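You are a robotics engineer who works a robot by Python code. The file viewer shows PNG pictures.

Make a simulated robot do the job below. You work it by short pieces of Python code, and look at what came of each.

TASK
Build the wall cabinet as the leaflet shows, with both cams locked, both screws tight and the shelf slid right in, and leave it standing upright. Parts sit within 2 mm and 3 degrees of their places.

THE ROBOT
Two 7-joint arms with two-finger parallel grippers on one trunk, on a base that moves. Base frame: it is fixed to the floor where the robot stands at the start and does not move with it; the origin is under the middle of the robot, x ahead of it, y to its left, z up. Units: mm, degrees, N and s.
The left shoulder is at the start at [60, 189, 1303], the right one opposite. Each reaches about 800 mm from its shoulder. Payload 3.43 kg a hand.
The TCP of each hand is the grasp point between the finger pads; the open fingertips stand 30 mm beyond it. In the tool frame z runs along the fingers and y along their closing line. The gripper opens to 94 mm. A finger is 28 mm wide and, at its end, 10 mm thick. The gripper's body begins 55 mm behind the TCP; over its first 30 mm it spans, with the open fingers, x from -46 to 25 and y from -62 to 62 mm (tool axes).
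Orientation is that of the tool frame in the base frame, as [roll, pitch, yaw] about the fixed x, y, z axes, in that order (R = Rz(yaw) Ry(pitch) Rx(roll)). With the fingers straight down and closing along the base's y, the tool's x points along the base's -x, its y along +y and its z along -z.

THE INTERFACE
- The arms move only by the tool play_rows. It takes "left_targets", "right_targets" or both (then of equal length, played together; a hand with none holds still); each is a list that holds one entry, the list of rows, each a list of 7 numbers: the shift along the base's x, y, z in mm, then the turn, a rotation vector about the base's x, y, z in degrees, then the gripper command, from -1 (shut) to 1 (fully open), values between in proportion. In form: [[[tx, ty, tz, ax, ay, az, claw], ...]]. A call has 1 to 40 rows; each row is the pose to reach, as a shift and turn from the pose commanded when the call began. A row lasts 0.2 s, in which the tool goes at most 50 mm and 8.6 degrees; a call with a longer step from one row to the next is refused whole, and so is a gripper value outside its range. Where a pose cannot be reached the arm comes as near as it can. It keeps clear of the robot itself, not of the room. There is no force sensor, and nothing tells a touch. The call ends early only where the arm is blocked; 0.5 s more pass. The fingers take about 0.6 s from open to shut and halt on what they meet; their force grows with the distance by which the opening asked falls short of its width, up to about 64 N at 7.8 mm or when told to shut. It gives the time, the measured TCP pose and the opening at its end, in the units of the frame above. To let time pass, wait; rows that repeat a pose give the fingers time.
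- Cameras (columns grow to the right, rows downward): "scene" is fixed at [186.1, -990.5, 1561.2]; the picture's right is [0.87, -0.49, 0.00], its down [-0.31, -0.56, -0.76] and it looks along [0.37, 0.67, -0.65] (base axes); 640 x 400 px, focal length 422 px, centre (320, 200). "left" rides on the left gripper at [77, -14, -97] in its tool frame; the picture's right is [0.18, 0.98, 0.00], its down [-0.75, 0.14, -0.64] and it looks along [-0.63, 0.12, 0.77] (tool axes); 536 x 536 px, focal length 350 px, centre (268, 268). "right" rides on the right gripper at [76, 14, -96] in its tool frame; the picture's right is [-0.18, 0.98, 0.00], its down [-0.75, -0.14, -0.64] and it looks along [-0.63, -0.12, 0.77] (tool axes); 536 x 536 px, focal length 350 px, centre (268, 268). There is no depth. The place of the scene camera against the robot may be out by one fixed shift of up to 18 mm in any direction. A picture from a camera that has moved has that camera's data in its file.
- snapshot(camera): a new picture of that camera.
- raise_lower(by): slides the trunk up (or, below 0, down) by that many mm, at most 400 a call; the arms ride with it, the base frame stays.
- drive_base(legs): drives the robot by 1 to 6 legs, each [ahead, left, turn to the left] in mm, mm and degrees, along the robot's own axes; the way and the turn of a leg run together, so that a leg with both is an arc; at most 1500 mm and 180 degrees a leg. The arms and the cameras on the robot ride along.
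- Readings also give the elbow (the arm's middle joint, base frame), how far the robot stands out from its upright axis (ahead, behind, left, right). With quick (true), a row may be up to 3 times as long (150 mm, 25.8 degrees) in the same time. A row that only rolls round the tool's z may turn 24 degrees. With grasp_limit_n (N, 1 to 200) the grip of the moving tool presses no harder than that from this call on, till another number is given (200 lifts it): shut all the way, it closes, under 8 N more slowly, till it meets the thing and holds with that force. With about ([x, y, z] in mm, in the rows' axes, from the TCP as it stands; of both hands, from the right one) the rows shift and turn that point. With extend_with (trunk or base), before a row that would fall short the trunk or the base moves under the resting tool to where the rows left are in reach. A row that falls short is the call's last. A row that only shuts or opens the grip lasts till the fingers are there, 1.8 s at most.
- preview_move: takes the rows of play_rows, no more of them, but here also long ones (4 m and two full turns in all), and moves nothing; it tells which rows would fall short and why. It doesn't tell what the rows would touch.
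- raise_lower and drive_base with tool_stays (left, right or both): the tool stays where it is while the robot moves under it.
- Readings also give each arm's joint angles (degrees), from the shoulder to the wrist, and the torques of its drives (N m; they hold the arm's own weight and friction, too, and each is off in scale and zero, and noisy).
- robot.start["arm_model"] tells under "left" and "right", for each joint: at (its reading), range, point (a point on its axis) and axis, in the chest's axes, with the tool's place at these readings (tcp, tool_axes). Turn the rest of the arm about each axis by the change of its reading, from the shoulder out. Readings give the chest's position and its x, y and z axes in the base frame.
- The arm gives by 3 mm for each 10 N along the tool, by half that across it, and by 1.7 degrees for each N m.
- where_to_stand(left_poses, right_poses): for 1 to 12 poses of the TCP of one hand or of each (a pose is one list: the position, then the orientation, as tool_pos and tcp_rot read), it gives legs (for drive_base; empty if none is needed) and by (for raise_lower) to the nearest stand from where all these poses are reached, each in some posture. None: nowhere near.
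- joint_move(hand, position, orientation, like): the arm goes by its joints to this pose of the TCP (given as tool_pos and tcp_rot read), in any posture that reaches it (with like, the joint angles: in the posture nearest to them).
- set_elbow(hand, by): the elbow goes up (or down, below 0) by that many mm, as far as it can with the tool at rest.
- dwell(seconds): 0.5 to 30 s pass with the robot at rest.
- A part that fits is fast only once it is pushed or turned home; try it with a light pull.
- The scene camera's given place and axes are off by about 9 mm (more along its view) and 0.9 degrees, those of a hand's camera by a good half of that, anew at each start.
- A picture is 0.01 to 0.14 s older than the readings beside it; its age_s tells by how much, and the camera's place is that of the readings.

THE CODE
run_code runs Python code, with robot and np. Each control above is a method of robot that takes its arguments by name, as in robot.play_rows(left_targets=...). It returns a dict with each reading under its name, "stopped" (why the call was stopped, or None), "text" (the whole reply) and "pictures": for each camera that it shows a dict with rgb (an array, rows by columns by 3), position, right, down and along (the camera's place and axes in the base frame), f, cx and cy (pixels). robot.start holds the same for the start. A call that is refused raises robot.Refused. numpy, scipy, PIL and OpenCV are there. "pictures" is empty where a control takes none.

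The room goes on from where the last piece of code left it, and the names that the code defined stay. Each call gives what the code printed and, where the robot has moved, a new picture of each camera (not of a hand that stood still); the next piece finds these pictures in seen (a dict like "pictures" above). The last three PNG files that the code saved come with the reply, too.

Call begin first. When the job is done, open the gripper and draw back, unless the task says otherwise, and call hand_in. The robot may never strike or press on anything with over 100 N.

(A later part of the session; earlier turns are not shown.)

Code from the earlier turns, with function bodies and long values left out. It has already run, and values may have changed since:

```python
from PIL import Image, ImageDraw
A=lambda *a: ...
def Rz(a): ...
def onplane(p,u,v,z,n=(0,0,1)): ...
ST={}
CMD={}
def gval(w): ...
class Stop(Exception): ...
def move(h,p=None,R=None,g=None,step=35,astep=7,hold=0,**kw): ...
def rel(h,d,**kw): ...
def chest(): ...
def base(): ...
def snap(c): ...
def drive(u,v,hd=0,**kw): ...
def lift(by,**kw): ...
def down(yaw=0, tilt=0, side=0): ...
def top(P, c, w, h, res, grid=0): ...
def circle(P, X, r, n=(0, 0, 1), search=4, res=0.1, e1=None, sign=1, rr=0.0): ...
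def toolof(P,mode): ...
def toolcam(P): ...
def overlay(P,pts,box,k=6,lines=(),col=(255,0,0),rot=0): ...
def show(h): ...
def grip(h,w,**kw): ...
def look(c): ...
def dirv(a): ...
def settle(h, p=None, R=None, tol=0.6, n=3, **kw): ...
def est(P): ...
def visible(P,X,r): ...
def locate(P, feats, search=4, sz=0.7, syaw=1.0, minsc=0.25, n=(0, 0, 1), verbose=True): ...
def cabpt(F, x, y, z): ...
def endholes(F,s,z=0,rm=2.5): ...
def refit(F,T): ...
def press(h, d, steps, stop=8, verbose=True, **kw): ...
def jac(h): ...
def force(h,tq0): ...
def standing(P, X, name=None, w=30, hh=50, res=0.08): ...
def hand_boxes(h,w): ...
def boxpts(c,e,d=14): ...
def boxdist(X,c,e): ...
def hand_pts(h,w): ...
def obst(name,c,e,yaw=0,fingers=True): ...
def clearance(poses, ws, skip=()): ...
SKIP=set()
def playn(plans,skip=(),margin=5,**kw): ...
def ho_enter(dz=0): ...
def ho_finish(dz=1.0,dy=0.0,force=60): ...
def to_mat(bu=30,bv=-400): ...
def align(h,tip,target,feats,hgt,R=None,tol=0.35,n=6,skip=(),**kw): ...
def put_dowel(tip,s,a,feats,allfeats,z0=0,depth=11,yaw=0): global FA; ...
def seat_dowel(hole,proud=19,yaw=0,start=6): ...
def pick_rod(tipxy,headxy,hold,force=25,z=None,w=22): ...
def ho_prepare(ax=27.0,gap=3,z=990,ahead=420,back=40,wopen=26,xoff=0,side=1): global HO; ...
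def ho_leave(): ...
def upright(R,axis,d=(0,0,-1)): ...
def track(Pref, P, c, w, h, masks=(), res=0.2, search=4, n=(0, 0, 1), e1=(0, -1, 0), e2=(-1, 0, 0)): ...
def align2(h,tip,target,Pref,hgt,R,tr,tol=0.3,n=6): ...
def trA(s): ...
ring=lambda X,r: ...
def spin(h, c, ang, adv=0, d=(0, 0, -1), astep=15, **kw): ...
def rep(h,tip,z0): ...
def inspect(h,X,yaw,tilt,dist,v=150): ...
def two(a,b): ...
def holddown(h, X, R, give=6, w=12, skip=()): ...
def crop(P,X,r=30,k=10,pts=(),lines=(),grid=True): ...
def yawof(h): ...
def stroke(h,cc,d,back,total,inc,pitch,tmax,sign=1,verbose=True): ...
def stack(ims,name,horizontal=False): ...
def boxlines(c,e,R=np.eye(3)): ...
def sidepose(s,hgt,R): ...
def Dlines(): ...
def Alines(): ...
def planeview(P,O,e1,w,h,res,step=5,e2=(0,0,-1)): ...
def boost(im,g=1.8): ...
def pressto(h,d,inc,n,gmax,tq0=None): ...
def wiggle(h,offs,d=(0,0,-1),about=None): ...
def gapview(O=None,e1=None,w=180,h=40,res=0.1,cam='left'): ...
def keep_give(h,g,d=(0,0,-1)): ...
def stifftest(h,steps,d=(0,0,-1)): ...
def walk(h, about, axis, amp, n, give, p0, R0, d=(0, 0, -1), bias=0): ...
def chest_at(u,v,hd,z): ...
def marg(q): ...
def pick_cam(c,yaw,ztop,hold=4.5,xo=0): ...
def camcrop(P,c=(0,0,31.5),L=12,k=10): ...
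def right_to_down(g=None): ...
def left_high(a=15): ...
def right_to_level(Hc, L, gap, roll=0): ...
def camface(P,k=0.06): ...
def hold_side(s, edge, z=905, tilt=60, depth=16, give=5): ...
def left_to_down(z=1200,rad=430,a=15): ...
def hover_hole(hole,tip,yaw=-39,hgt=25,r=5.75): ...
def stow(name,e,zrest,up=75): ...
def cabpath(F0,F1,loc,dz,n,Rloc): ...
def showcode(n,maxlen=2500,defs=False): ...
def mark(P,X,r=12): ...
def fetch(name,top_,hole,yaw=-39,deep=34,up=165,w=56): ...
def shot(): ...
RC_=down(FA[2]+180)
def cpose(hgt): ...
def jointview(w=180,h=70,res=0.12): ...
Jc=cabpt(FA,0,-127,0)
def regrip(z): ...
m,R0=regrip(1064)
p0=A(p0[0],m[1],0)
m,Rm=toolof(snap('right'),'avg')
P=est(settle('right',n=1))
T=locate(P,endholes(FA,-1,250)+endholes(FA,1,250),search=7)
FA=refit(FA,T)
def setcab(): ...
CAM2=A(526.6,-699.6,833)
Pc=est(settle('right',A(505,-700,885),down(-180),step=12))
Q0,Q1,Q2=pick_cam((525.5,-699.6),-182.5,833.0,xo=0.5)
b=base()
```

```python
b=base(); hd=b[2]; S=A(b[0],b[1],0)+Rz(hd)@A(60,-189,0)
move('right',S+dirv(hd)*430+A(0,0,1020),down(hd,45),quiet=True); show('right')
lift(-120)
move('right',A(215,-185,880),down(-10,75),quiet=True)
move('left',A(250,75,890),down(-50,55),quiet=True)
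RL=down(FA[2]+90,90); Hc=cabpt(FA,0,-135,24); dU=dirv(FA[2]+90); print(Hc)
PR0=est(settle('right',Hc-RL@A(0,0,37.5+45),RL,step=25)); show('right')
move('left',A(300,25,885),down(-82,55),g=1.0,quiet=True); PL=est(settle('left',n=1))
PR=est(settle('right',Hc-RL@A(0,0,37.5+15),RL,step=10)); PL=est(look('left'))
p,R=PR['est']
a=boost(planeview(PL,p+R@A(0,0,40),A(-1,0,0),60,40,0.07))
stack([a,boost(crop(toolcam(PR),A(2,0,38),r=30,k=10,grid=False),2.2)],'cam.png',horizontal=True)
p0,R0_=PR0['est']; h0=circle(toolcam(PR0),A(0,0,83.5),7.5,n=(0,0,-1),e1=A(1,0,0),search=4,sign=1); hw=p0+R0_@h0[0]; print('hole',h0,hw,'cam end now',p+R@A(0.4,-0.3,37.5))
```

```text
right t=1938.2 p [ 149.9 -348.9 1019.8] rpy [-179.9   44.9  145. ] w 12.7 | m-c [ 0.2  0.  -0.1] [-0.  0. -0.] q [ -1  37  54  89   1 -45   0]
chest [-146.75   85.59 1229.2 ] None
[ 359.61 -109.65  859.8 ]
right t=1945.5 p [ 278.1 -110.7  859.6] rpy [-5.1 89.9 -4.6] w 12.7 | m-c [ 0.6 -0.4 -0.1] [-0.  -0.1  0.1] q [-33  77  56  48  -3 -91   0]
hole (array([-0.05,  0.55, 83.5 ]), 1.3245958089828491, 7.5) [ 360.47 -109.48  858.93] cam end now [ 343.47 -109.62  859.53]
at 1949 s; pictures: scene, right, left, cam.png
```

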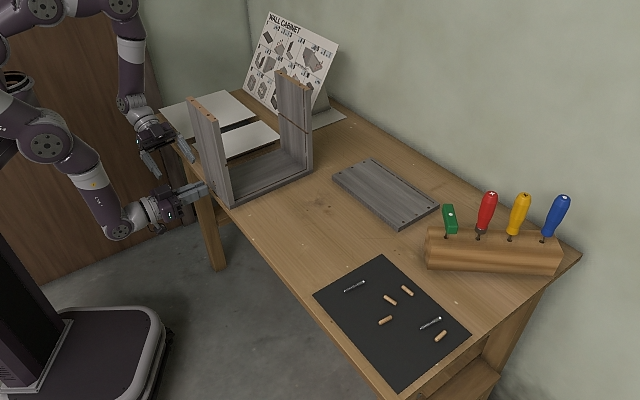

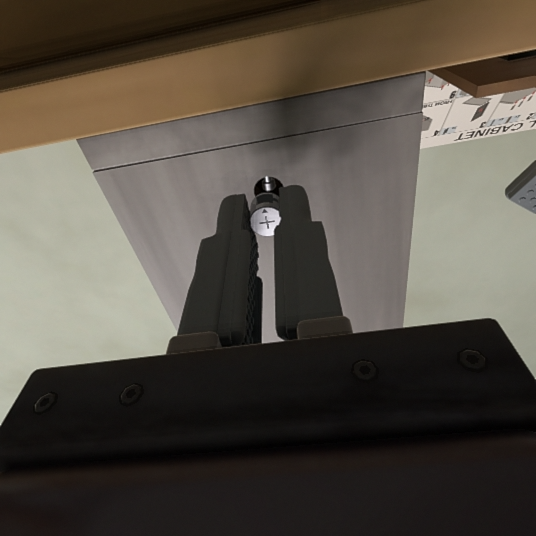

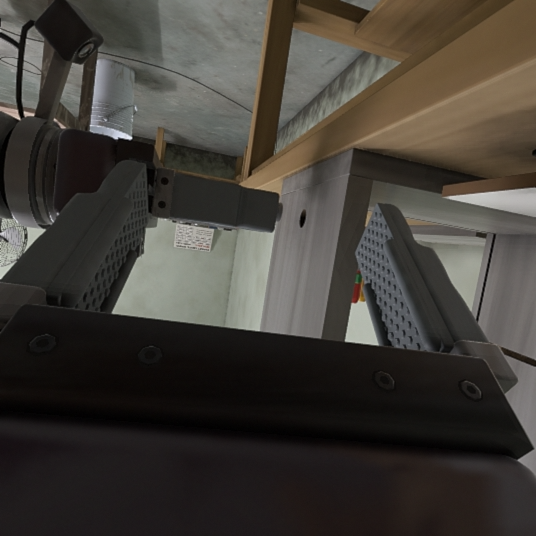

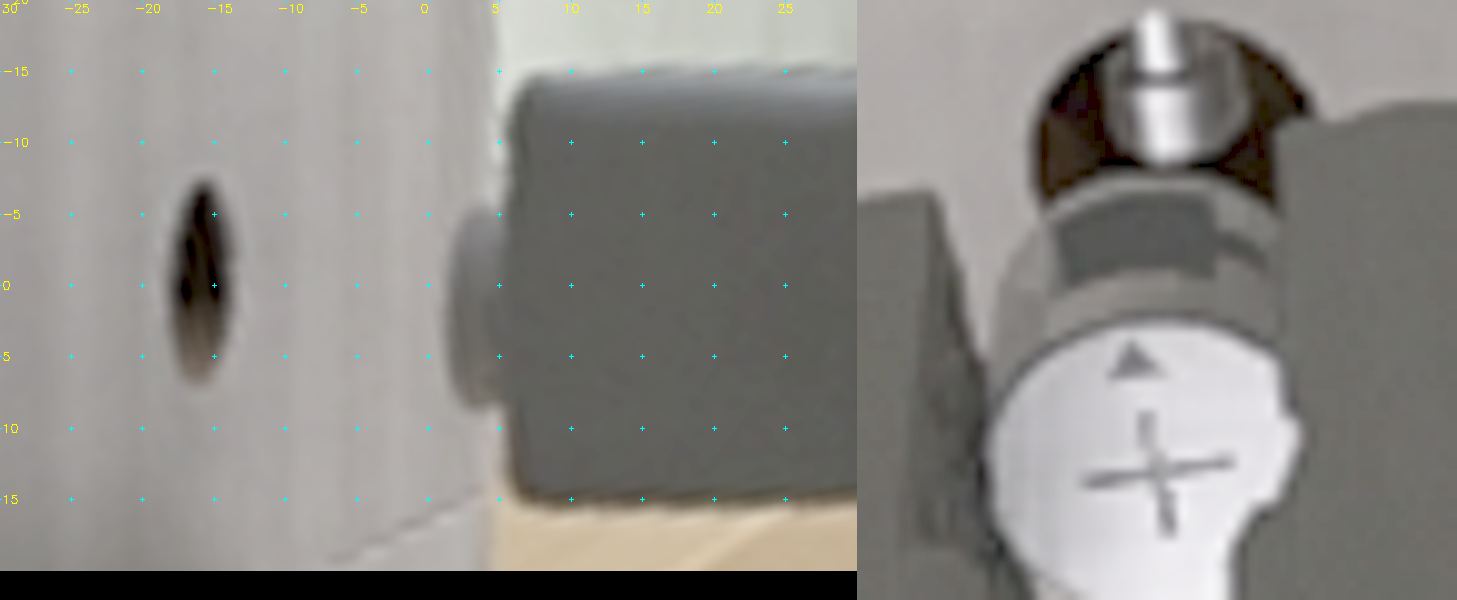

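```python
skc=['f:side2']
rel('right',dU*16.2+A(0,0.2,1.7),quiet=True,free=False,step=6,skip=skc)
PR=est(look('right')); PL=est(look('left')); p,R=PR['est']; print(p,CMD['right'][0])
a=boost(planeview(PL,p+R@A(0,0,40),A(-1,0,0),50,40,0.06))
stack([a,boost(crop(toolcam(PR),A(2,0,38),r=30,k=11,grid=False),2.2)],'cam.png',horizontal=True)
```

```text
[ 322.55 -110.02  861.08] [ 323.09 -109.51  861.97]
at 1951 s; pictures: scene, right, cam.png
```

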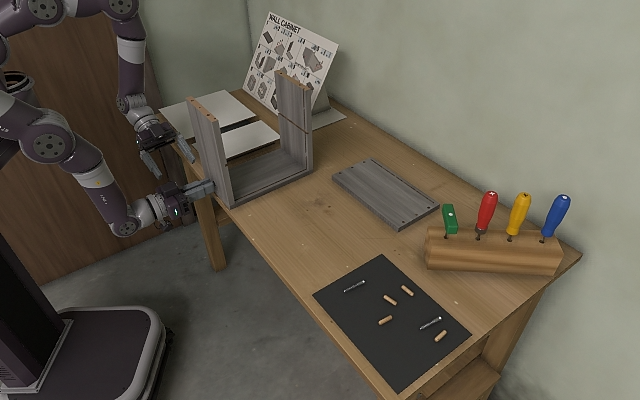

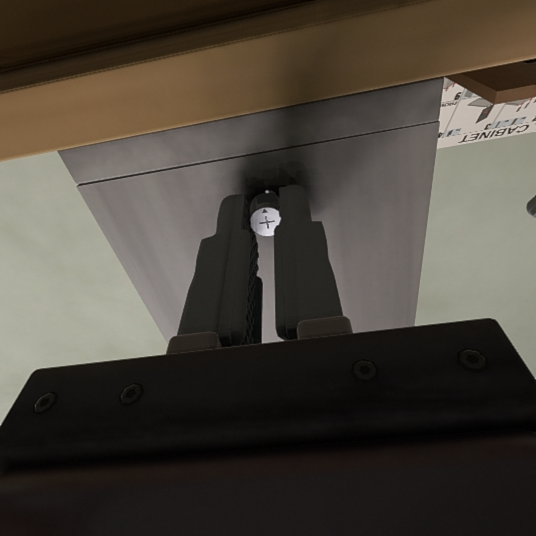

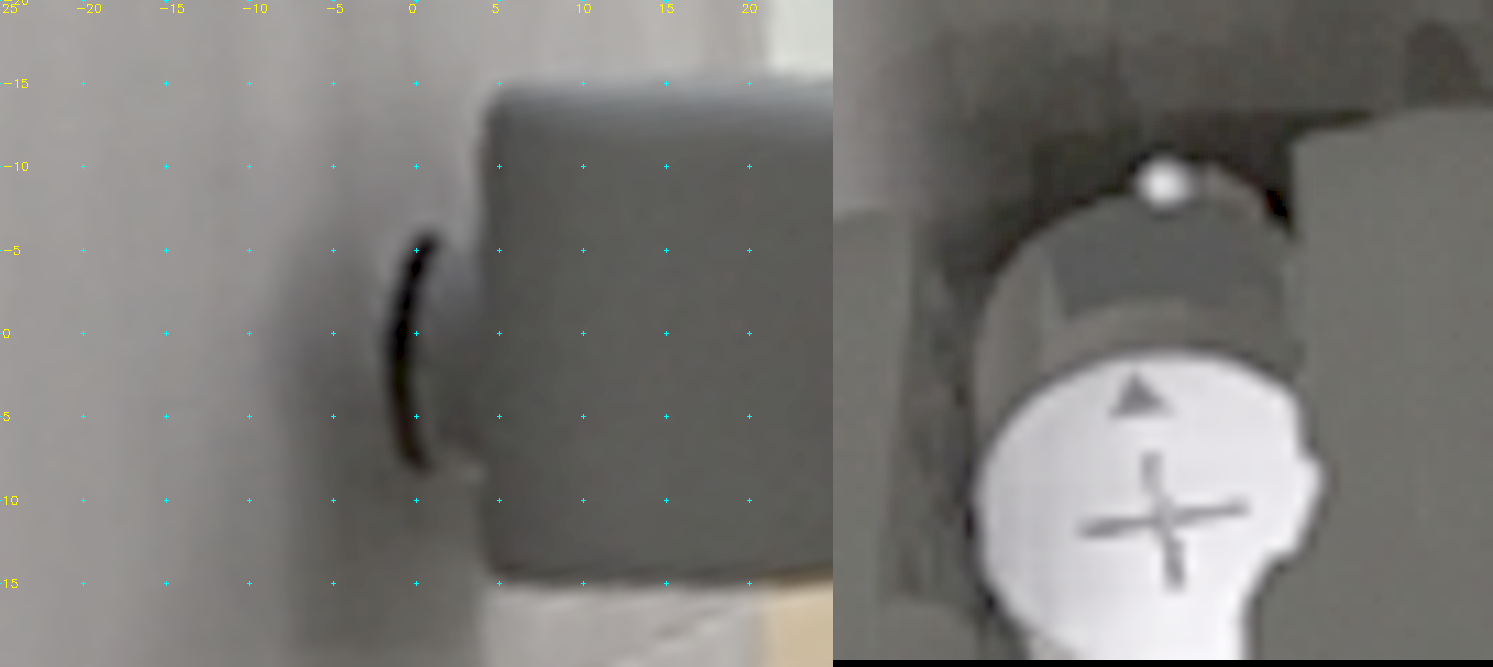

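```python
rel('right',[0,0.9,0.2],quiet=True,free=False,skip=skc); ims=[]
for s in (2.5,2.5,2.5):
    rel('right',dU*s,quiet=True,free=False,step=1.5,skip=skc)
    PR=est(look('right')); print((PR['est'][0]).round(1),(PR['est'][0]-CMD['right'][0]).round(1))
    ims.append(boost(crop(toolcam(PR),A(2,0,38),r=28,k=10,grid=False),2.2))
stack(ims,'cam.png',horizontal=True)
```

```text
[ 324.3 -108.2  861.1] [-1.3  0.4 -1. ]
[ 326.5 -109.   861.5] [-1.6 -0.4 -0.7]
[ 329.3 -109.4  861.5] [-1.3 -0.9 -0.7]
at 1953 s; pictures: scene, right, cam.png
```

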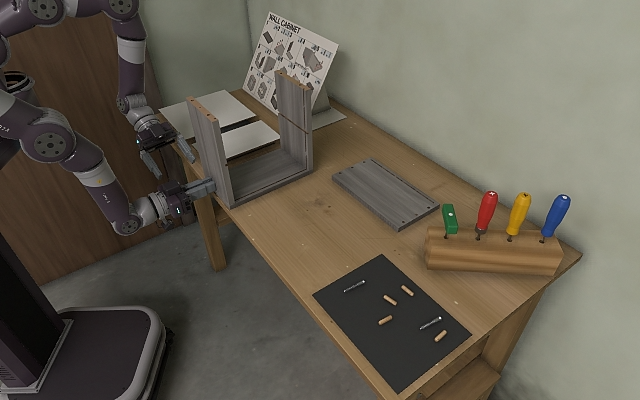

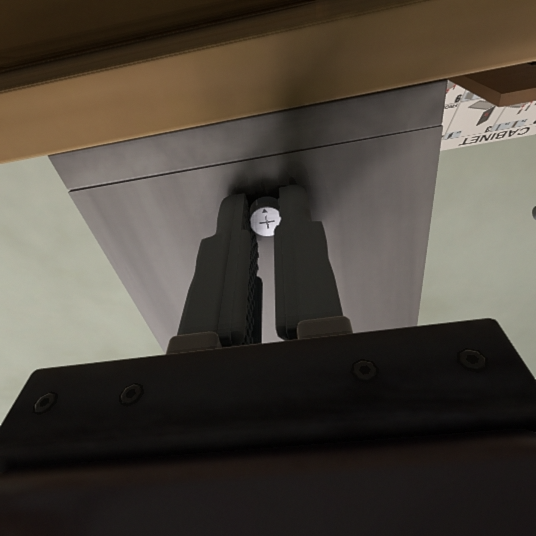

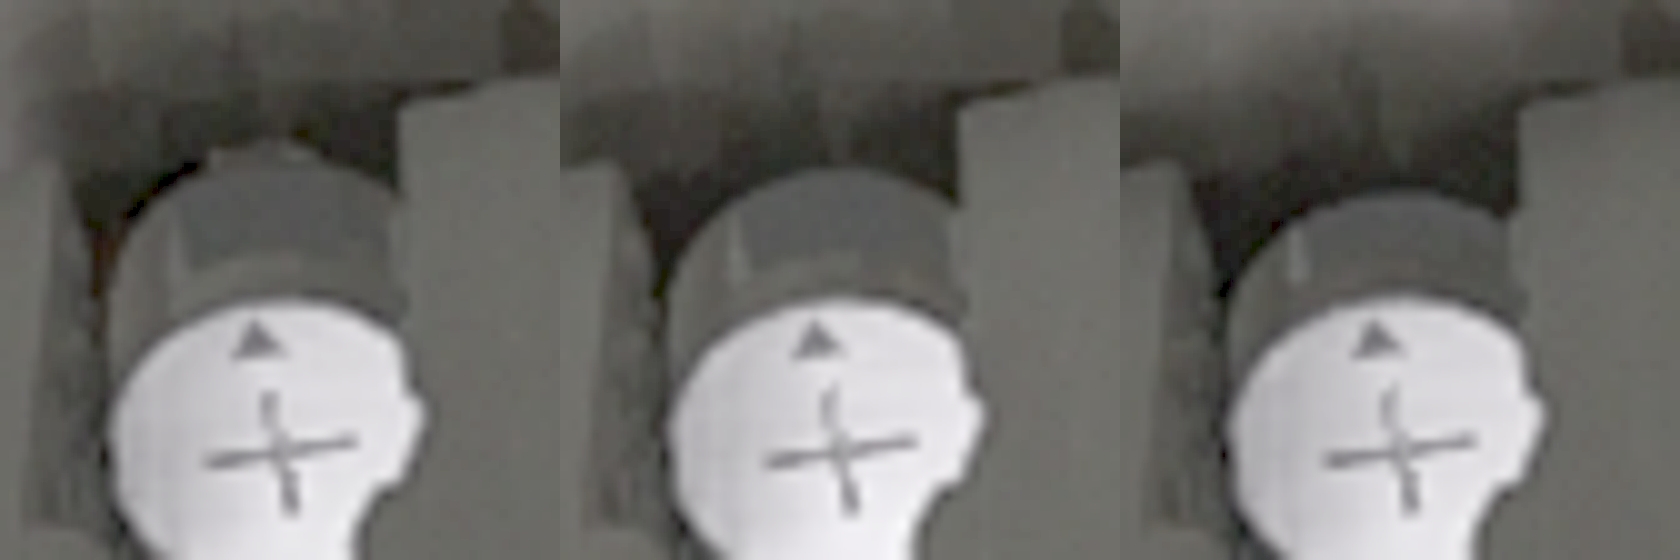

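```python
rel('right',dU*3.0,quiet=True,free=False,step=1.5,skip=skc)
PR=est(look('right')); print((PR['est'][0]).round(1),(PR['est'][0]-CMD['right'][0]).round(1))
a=boost(crop(toolcam(PR),A(2,0,38),r=28,k=8,grid=False),2.2); c=CMD['right'][0].copy()
grip('right',26,skip=skc); rel('right',-dU*18,quiet=True,free=False,step=5,skip=skc)
PL=est(look('left')); b1=boost(planeview(PL,Hc+A(-3,1,0),A(-1,0,0),30,32,0.07))
grip('right',0,grasp_limit_n=40,skip=skc)
move('right',c-dU*7+A(0,0,-1),quiet=True,free=False,step=5,skip=skc)
for s in (3,2.5,2.5):
    rel('right',dU*s,quiet=True,free=False,step=1.5,skip=skc)
    PR=est(look('right')); print((PR['est'][0]).round(1),(PR['est'][0]-CMD['right'][0]).round(1))
rel('right',-dU*25,quiet=True,free=False,step=6,skip=skc); grip('right',30)
PR=est(look('right')); PL=est(look('left'))
stack([a,b1,boost(planeview(PL,Hc+A(-3,1,0),A(-1,0,0),30,32,0.07)),boost(crop(PR,Hc,r=28,k=8,grid=False),2.2)],'cam.png',horizontal=True)
```

```text
[ 332.3 -109.2  861.3] [-1.3 -0.6 -0.8]
[ 327.9 -108.5  860.5] [-1.7  0.  -0.6]
[ 330.9 -108.5  861.2] [-1.2  0.   0.1]
[ 333.2 -108.6  861. ] [-1.4 -0.1 -0.1]
at 1963 s; pictures: scene, right, cam.png
```

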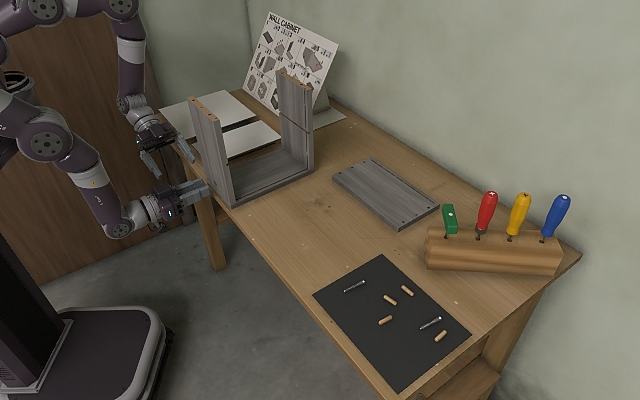

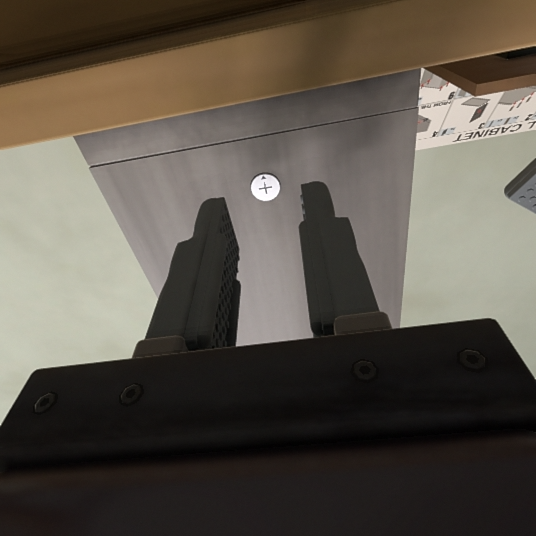

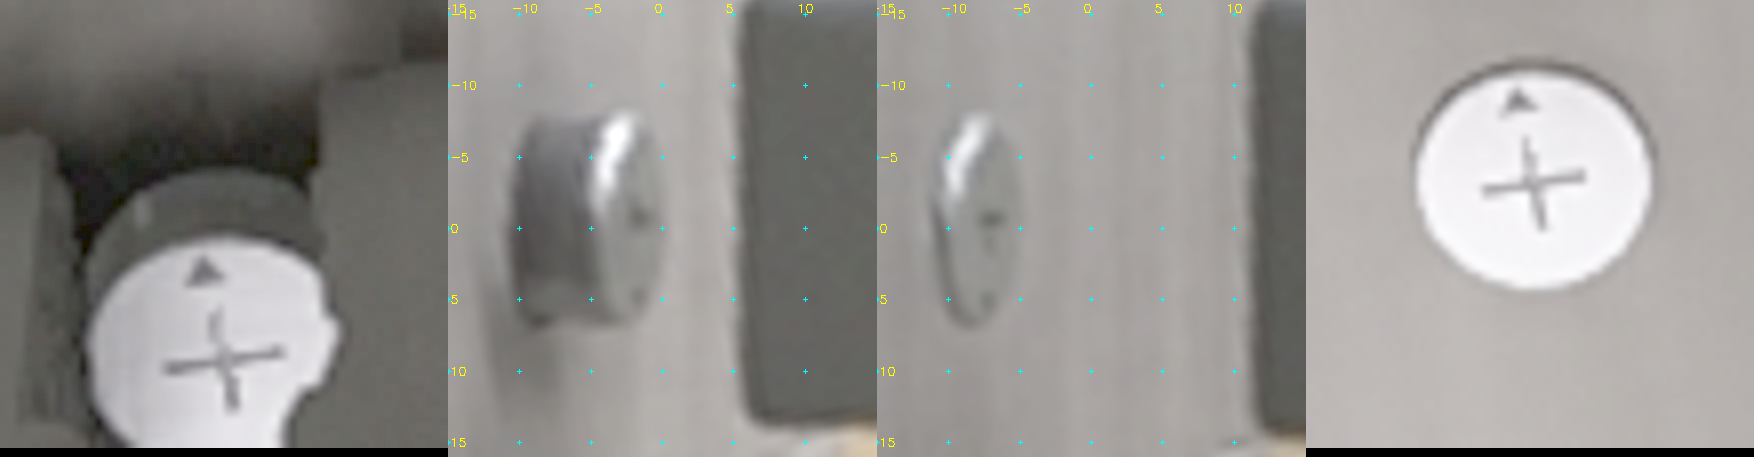

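```python
FA=A(498.0,-108.5,FA[2]); setcab()
move('right',A(230,-125,870),down(-2,80),quiet=True)
move('left',A(240,95,930),down(-50,55),g=gval(12),quiet=True)
lift(1348-chest()[0][2])
right_to_down(gval(56)); left_high()
drive(-120,-470,0); drive(170,-470,0)
RED=A(727,-682,1014.7)
move('right',RED+A(0,0,85)+dirv(-39)*20,down(-39),quiet=True)
Pa=est(settle('right',n=1))
Pb=est(settle('right',RED+A(0,0,45)-dirv(-39)*10,down(-39),n=1))
ma,mb=mark(Pa,RED,11),mark(Pb,RED,11); print(ma,mb)
stack([Image.fromarray(top(P,RED,50,50,0.1,10)) for P in (Pa,Pb)],'red.png',horizontal=True)
```

```text
chest [-146.56   87.08 1341.1 ] None
right t=1972.2 p [ 141.2 -344.7 1093.9] rpy [-179.8    0.   145.1] w 55.9 | m-c [ 0.  -0.4  0.6] [-0.  0.  0.] q [ 0 43 20 90  0 28  0]
left t=1975.6 p [ 502.4   29.  1200.9] rpy [-179.9   59.9  160.3] w 11.7 | m-c [-0.  -0.1  0.3] [-0.   0.   0.1] q [ 15  42   7 118   0 -47   0]
base [-129.45 -458.41    0.6 ] None stands out [602.0, 258.0, 364.0, 255.0]
base [ 169.6  -473.29    0.1 ] None stands out [601.0, 260.0, 365.0, 254.0]
[ 728.8  -678.15] [ 729.05 -678.69]
at 1987 s; pictures: scene, right, left, red.png
```

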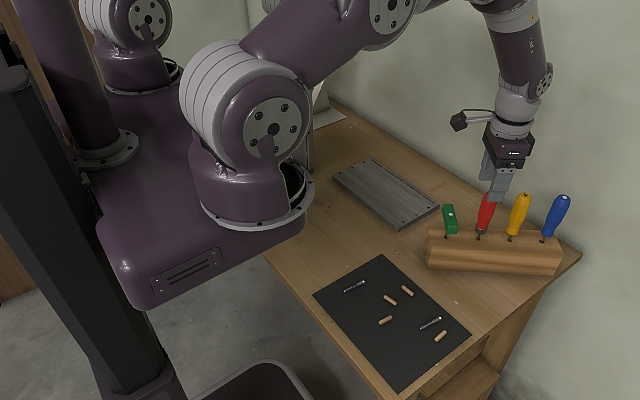

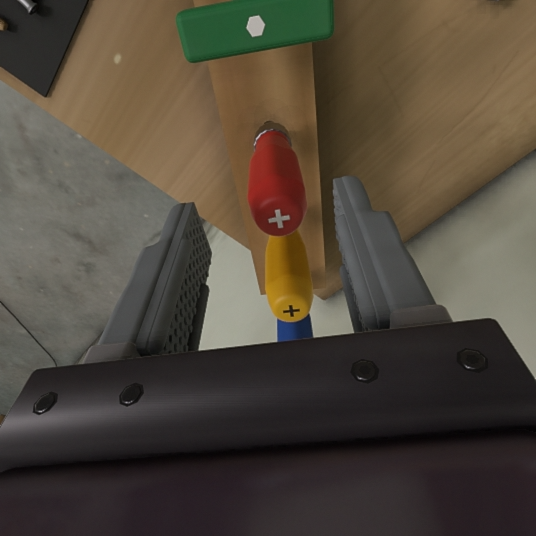

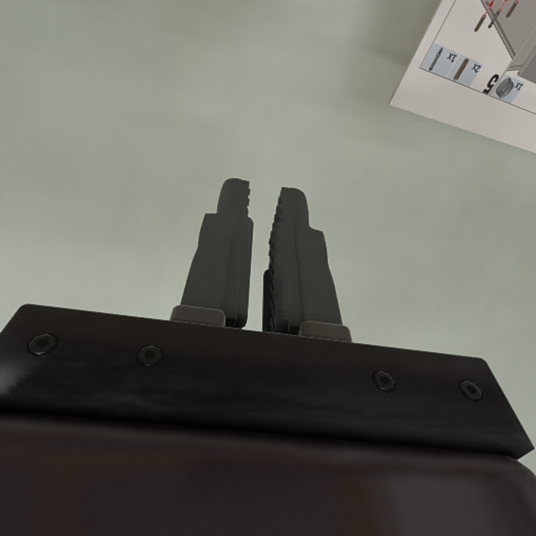

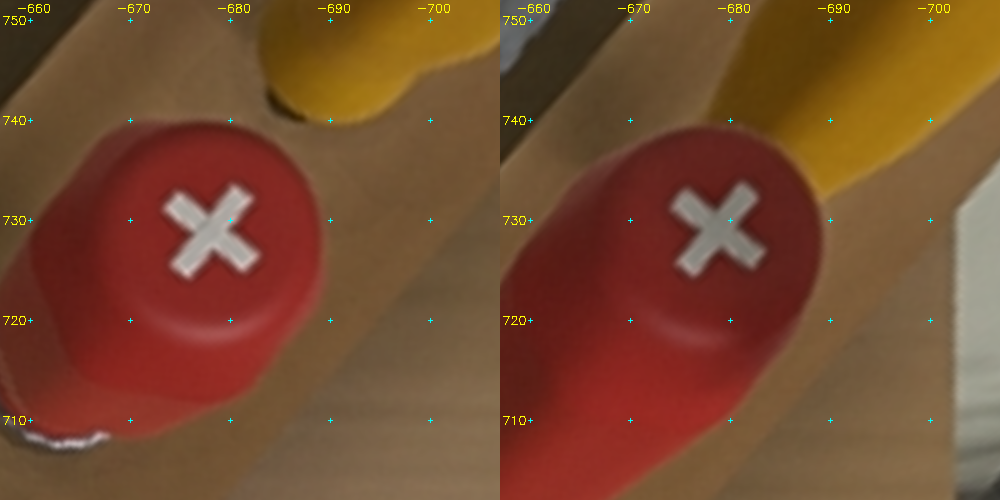

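```python
P0,P1=fetch('red',(728.9,-678.4,1014.7),(726,-679.8,889))
b=base(); move('right',A(b[0]+470,b[1]-189,1146),down(0),quiet=True)
drive(-170,-470,0)
b=base(); move('right',A(b[0]+440,b[1]-189,1080),down(0),quiet=True)
drive(-170,78,-35)
b=base(); hd=b[2]; SL=A(b[0],b[1],0)+Rz(hd)@A(60,189,0)
move('left',SL+dirv(hd+20)*440+A(0,0,1070),down(hd+15,55),quiet=True)
move('left',A(370,90,1040),down(-60,55),quiet=True)
Hc=cabpt(FA,0,-135,24)
def right_to_level(Hc,L,gap,yaw):
    b=base(); hd=b[2]; S=A(b[0],b[1],0)+Rz(hd)@A(60,-189,0); cz=chest()[0][2]
    move('right',S+dirv(hd)*360+A(0,0,cz-290),down(hd,0),quiet=True)
    move('right',S+dirv(hd)*420+A(0,0,cz-340),down(hd,45),quiet=True)
    lift(1240-chest()[0][2])
    RL=down(yaw,90); p=Hc-RL@A(0,0,L+gap)
    move('right',p+A(-10,-60,15),down(-12,75),quiet=True)
    P=est(settle('right',p,RL,step=25)); show('right'); return P
PR=right_to_level(Hc,158,30,FA[2]+90)
PL,ph,Rh=hold_side(-1,-70); show('left')
ls=[[cabpt(FA,-70,y,z) for z in (-16,120)] for y in (-119,-135)]
stack([overlay(PL,[],(150,60,400,310),3,ls)],'A.png')
```

```text
width 26.8
[ 727.7 -678.6  982. ]
base [-169.92 -468.59    0.3 ] None stands out [600.0, 262.0, 365.0, 255.0]
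base [-172.86   78.97  -35.4 ] None stands out [602.0, 250.0, 365.0, 258.0]
chest [-168.29   75.28 1241.3 ] None
right t=2018.8 p [ 174.6 -109.9  859.3] rpy [48.8 89.9 49.1] w 26.8 | m-c [-0.3  0.1 -0.3] [ 0.1 -0.  -0. ] q [ -36   79   60   56    0 -105    0]
left t=2022.0 p [369.9  -0.6 909.3] rpy [-179.9   59.9   90.5] w 49.8 | m-c [-0.3 -0.3 -0.4] [0.  0.  0.1] q [ 32  73   8  92 -91 -60   8]
at 2022 s; pictures: scene, right, left, A.png
```

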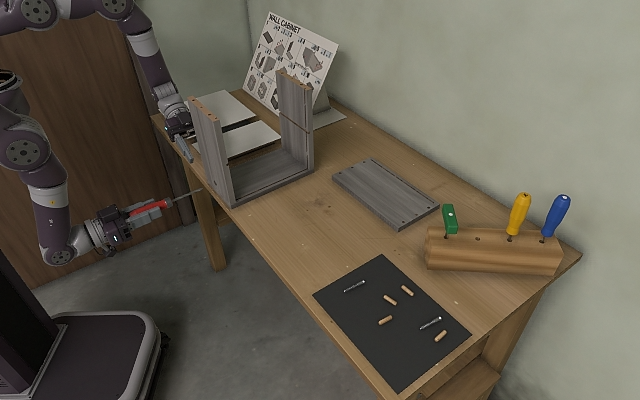

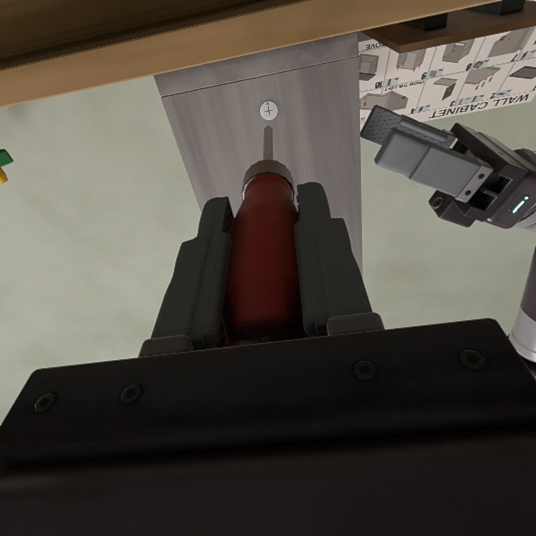

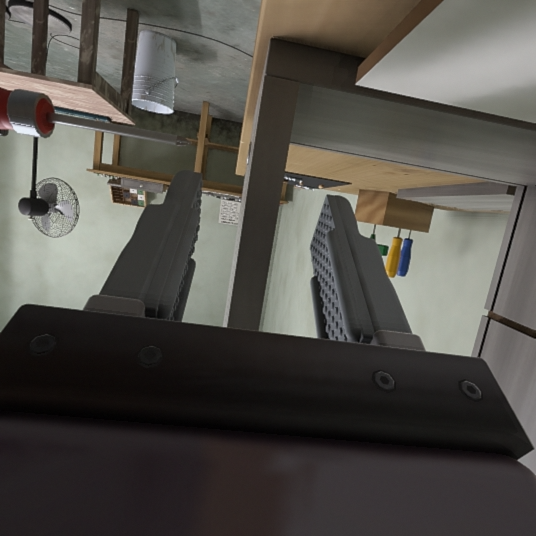

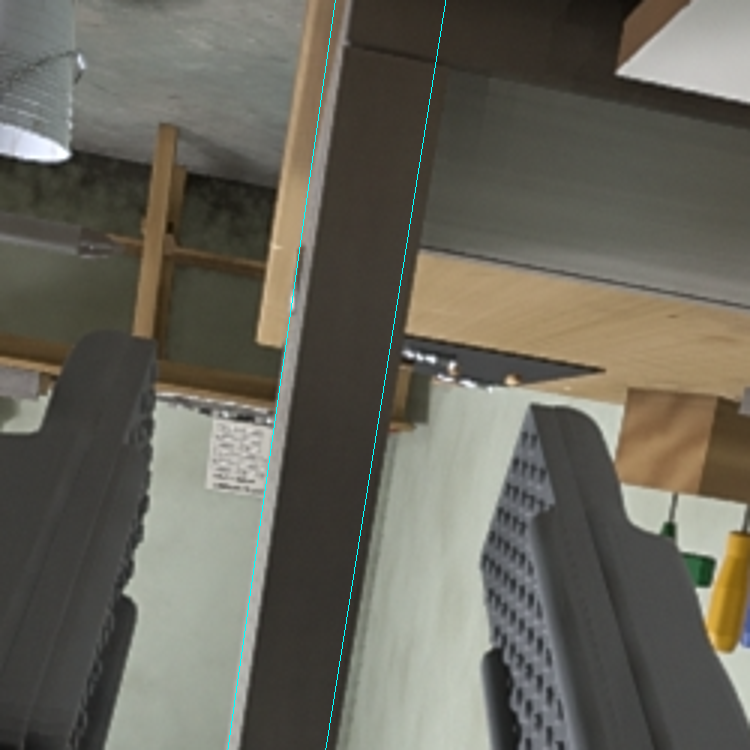

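```python
FA=A(FA[0]+2.2,FA[1],FA[2]); setcab(); Hc=cabpt(FA,0,-135,24)
sk=['f:side2','f:A','S']
settle('left',ph+A(2.2,0,0),Rh,step=12,skip=sk); print(grip('left',0,grasp_limit_n=200,skip=sk))
rel('left',[0,0,-6],quiet=True,free=False,step=3,skip=sk,tol=20); show('left')
RL=down(FA[2]+90,90); dU=dirv(FA[2]+90)
PR=est(settle('right',Hc-RL@A(0,0,158+7),RL,step=8)); PL=est(look('left'))
def tipviews(): 
    return [crop(toolcam(est(look('right'))),A(1,0,158),r=16,k=14),boost(planeview(est(look('left')),Hc+A(-6,0,0),A(-1,0,0),30,24,0.055))]
stack(tipviews(),'red.png',horizontal=True); show('right')
```

```text
19.9
left t=2024.9 p [372.  -53.4 902.6] rpy [179.7  60.3  90.1] w 20.1 | m-c [-1.3  1.4  3.8] [-0.2 -0.1  0.1] q [ 24  75   8  88 -84 -59  10]
right t=2026.1 p [ 199.4 -109.8  860. ] rpy [29.7 89.7 29.9] w 26.8 | m-c [-0.3  0.1  0.1] [ 0.1 -0.1 -0. ] q [ -36   80   57   54    0 -101    0]
at 2026 s; pictures: scene, right, left, red.png
```

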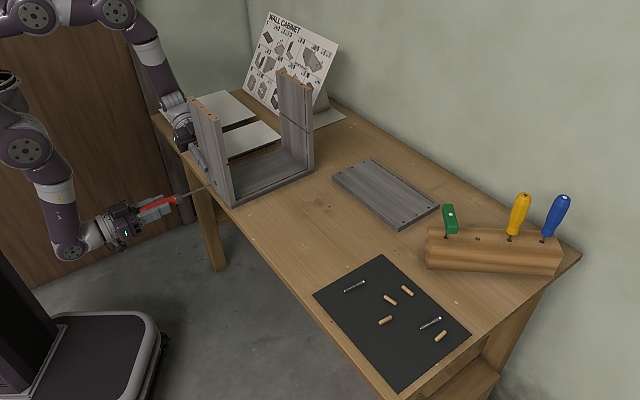

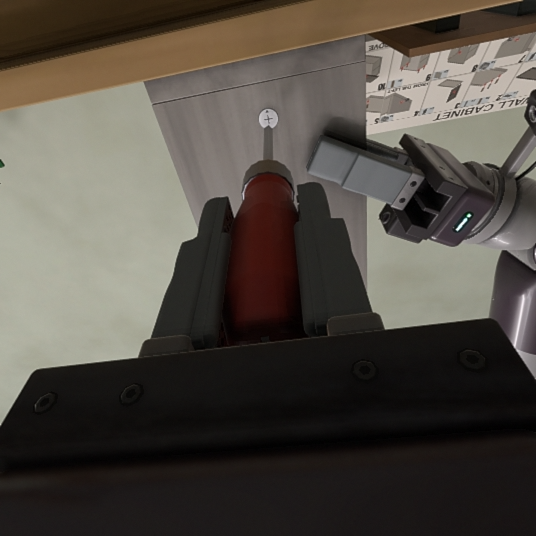

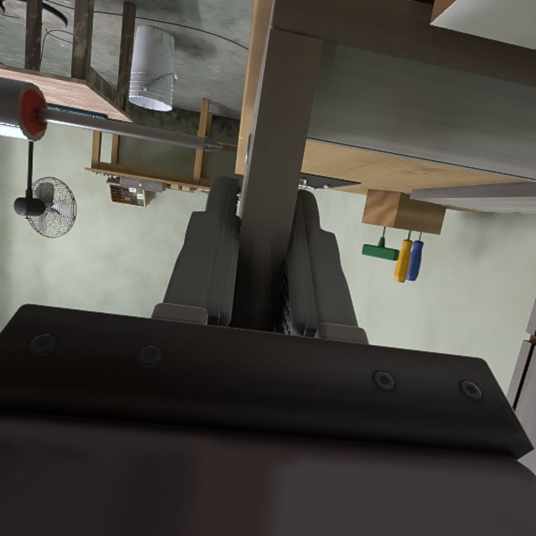

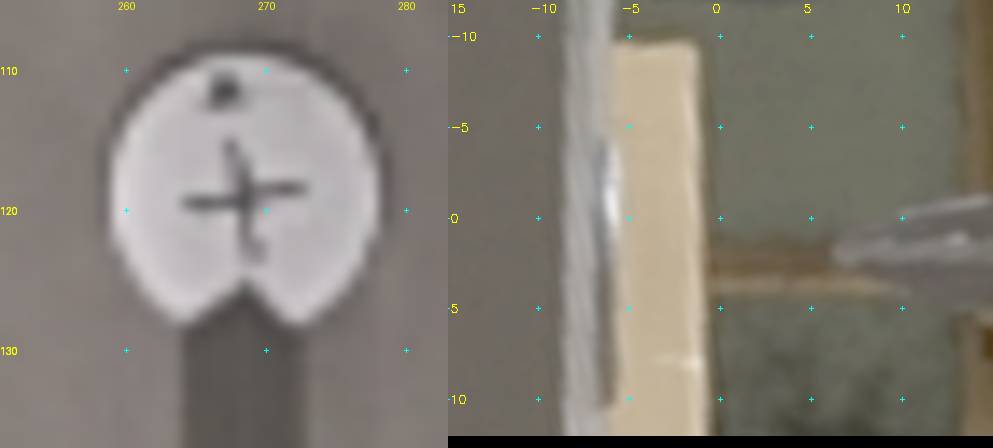

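```python
rel('right',dU*11+A(0,0,-0.4),quiet=True,free=False,step=3); show('right')
stack(tipviews(),'red.png',horizontal=True)
```

```text
right t=2027.2 p [ 209.1 -110.4  858.9] rpy [25.  89.7 25.3] w 26.8 | m-c [-1.7 -0.6 -0.6] [ 0.  -0.1  0.1] q [-35  80  55  53   0 -99   0]
at 2027 s; pictures: scene, right, red.png
```

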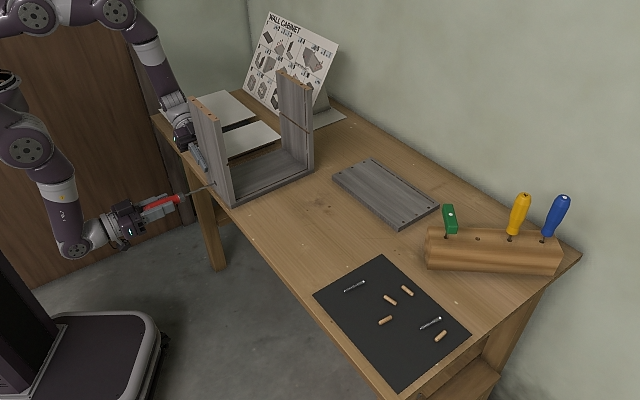

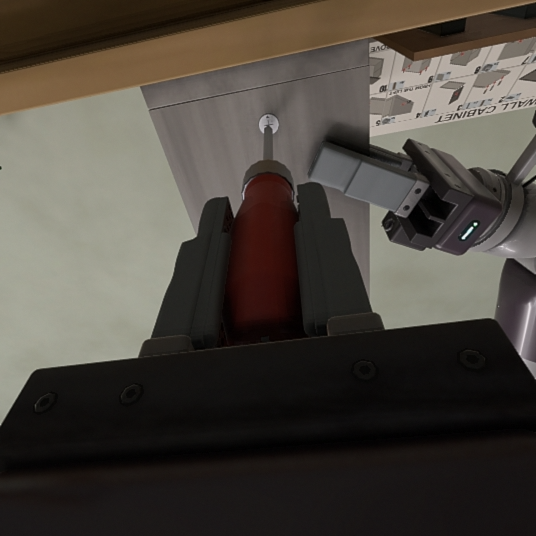

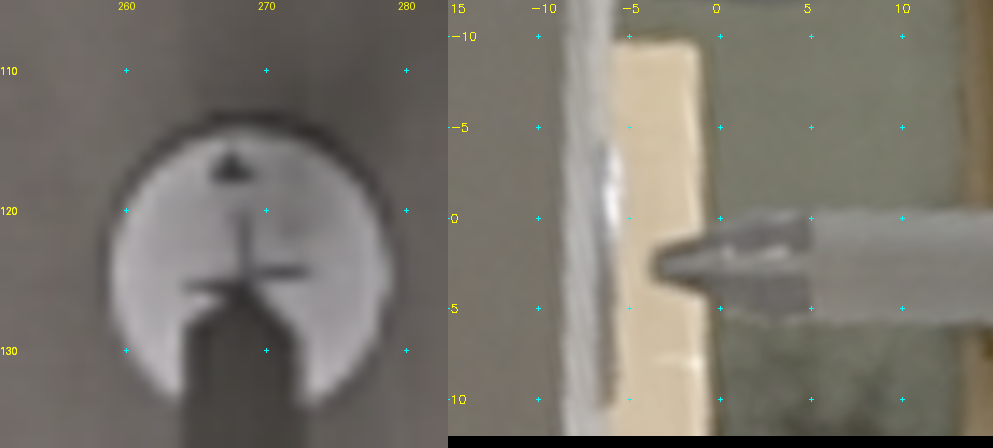

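```python
tqR=A(ST['right_joint torques'])
for s in (4,4,4):
    rel('right',dU*s,quiet=True,free=False,step=2,tol=20); m=toolof(snap('right'),'avg')[0]; print(m.round(1),(m-CMD['right'][0]).round(1),force('right',tqR).round(0))
tv=tipviews(); PR=est(look('right'))
tipT=onplane(toolcam(PR),268.4,124.8,157); cc=CMD['right'][0]+CMD['right'][1]@tipT
def camface(P,k=0.07):
    p,R=P['est']; c=p+R@A(tipT[0],tipT[1],153.5)
    return boost(planeview(P,c,A(0,-1,0),24,24,k,step=10))
ims=[camface(PR)]
for i in range(3):
    a,log=stroke('right',cc,dU,0,50,12.5,0,0.4); PR=est(look('right')); ims.append(camface(PR)); print(ST['right_joint angles'][6],(PR['est'][0]-CMD['right'][0]).round(1))
    if log[-1]>0.4: break
stack(ims,'red.png',horizontal=True); stack(tv+tipviews(),'red2.png',horizontal=True)
```

```text
[ 212.  -110.   858.9] [-2.7 -0.2 -0.6] [ 3. -1. -1.]
[ 214.5 -110.9  858.4] [-4.2 -1.2 -1.1] [ 9. -0. -2.]
[ 215.8 -109.7  857.7] [-6.9  0.  -1.8] [16. -0. -4.]
  turned 50.0 t7 [0.0, 0.03, 0.03, -0.01]
49.9 [-3.8  0.1 -1.4]
  turned 50.0 t7 [0.02, 0.02, 0.05, 0.02]
99.8 [-2.2  1.   0.2]
  turned 50.0 t7 [-0.04, 0.06, 0.05, 0.0]
149.8 [-2.3  0.5  0.9]
at 2042 s; pictures: scene, right, left, red.png, red2.png
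```

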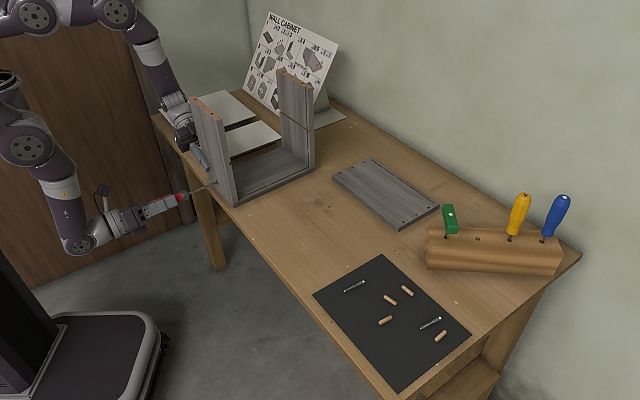

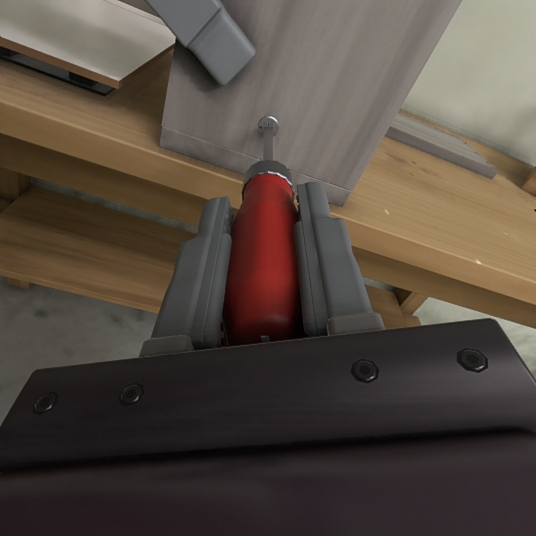

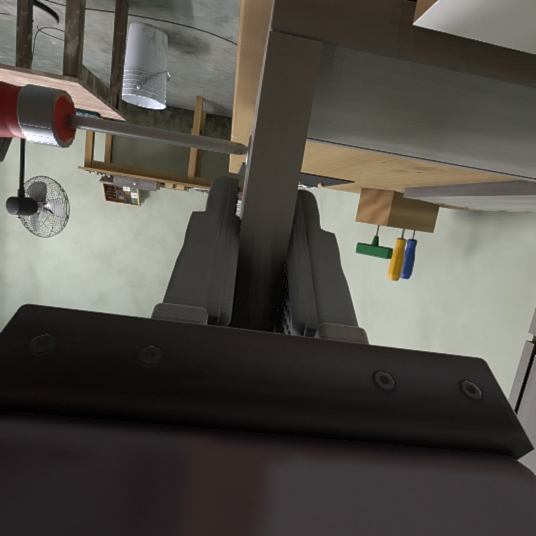

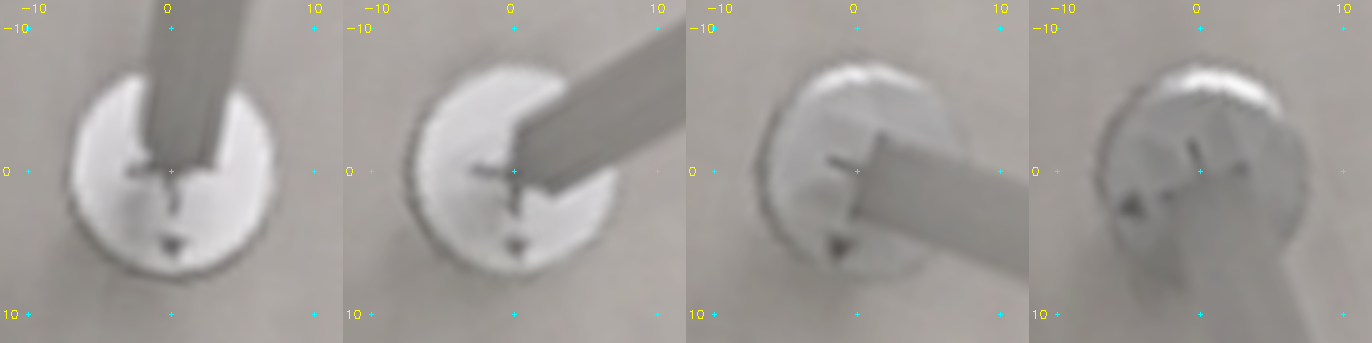

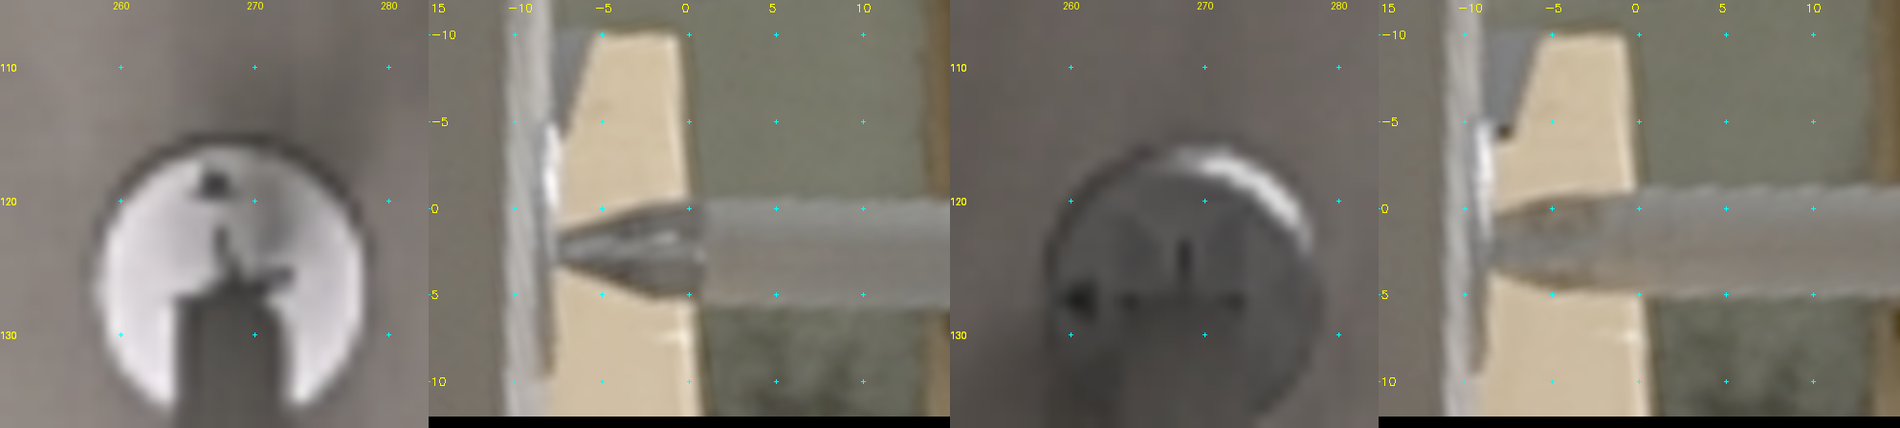

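```python
rel('right',dU*2,quiet=True,free=False,step=2,tol=20); cc=CMD['right'][0]+CMD['right'][1]@tipT
spin('right',cc,-170,d=dU,astep=10); PR=est(look('right')); ims=[camface(PR)]
a,log=stroke('right',cc,dU,0,100,20,0,0.4); PR=est(look('right')); ims.append(camface(PR))
rel('right',dU*2,quiet=True,free=False,step=2,tol=20); cc=CMD['right'][0]+CMD['right'][1]@tipT; show('right')
a,log=stroke('right',cc,dU,0,42,3,0,0.35); PR=est(look('right')); ims.append(camface(PR)); show('right')
stack(ims,'red.png',horizontal=True); stack(tipviews(),'red2.png',horizontal=True)
```

```text
turned 100 t7 [0.01, -0.02, 0.03, 0.02, 0.28]
right t=2053.0 p [ 218.5 -109.5  859. ] rpy [89.7 10.4 90. ] w 26.8 | m-c [-8.2 -1.1 -1.5] [-0.5 -0.3 -0.1] q [-36  80  54  54   1 -98  80]
  turned 9 t7 [0.23, 0.26, 0.47]
right t=2054.6 p [ 220.3 -109.8  860.3] rpy [89.8  2.  90. ] w 26.8 | m-c [-6.4 -1.4 -0.4] [-1.1 -0.2 -0.1] q [-36  80  54  54   1 -98  88]
at 2055 s; pictures: scene, right, red.png, red2.png
```

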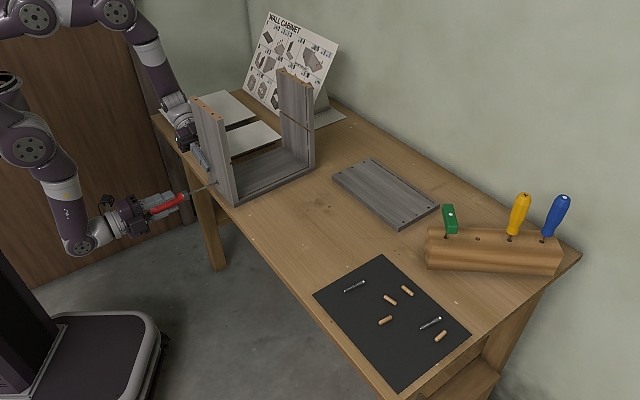

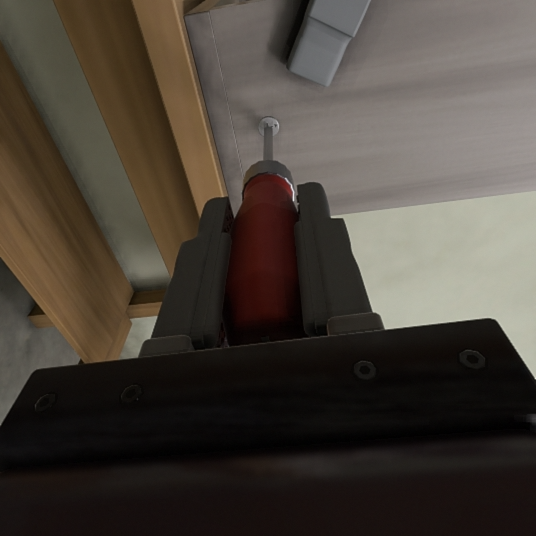

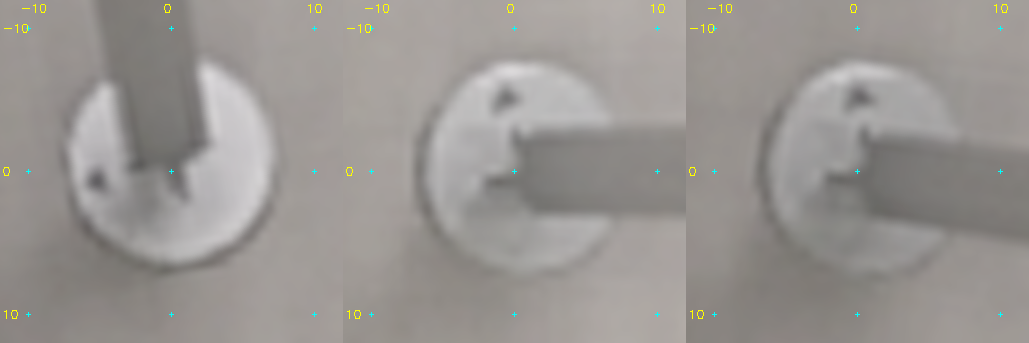

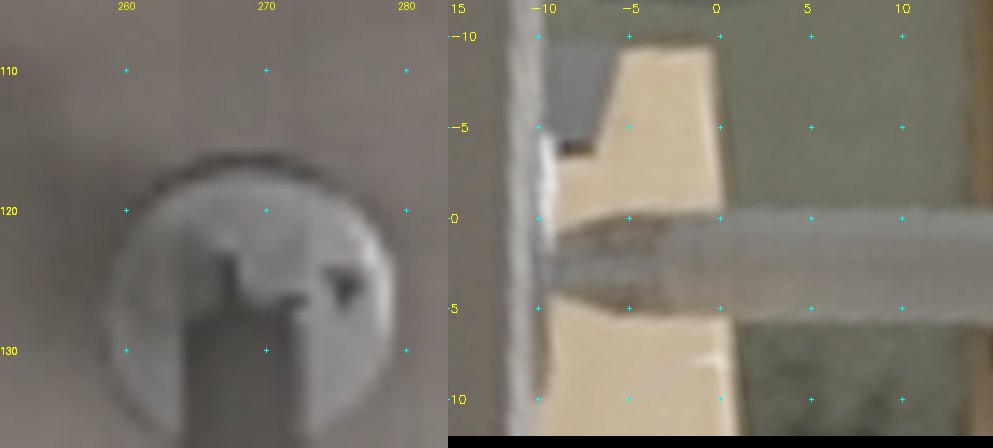

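```python
rel('right',dU*3,quiet=True,free=False,step=2,tol=20); cc=CMD['right'][0]+CMD['right'][1]@tipT
a,log=stroke('right',cc,dU,0,10.5,1.5,0,0.75); PR=est(look('right')); show('right')
stack([camface(PR,0.055)]+tipviews(),'red2.png',horizontal=True)
```

```text
turned 10.5 t7 [0.51, 0.37, 0.62, 0.57, 0.58, 0.32, 0.18]
right t=2060.6 p [ 223.3 -108.9  859.3] rpy [89.7 -8.6 90.2] w 26.7 | m-c [-6.4 -0.6 -1.6] [-1.  -0.4 -0. ] q [-36  80  54  53   0 -98  99]
at 2062 s; pictures: scene, right, red2.png
```

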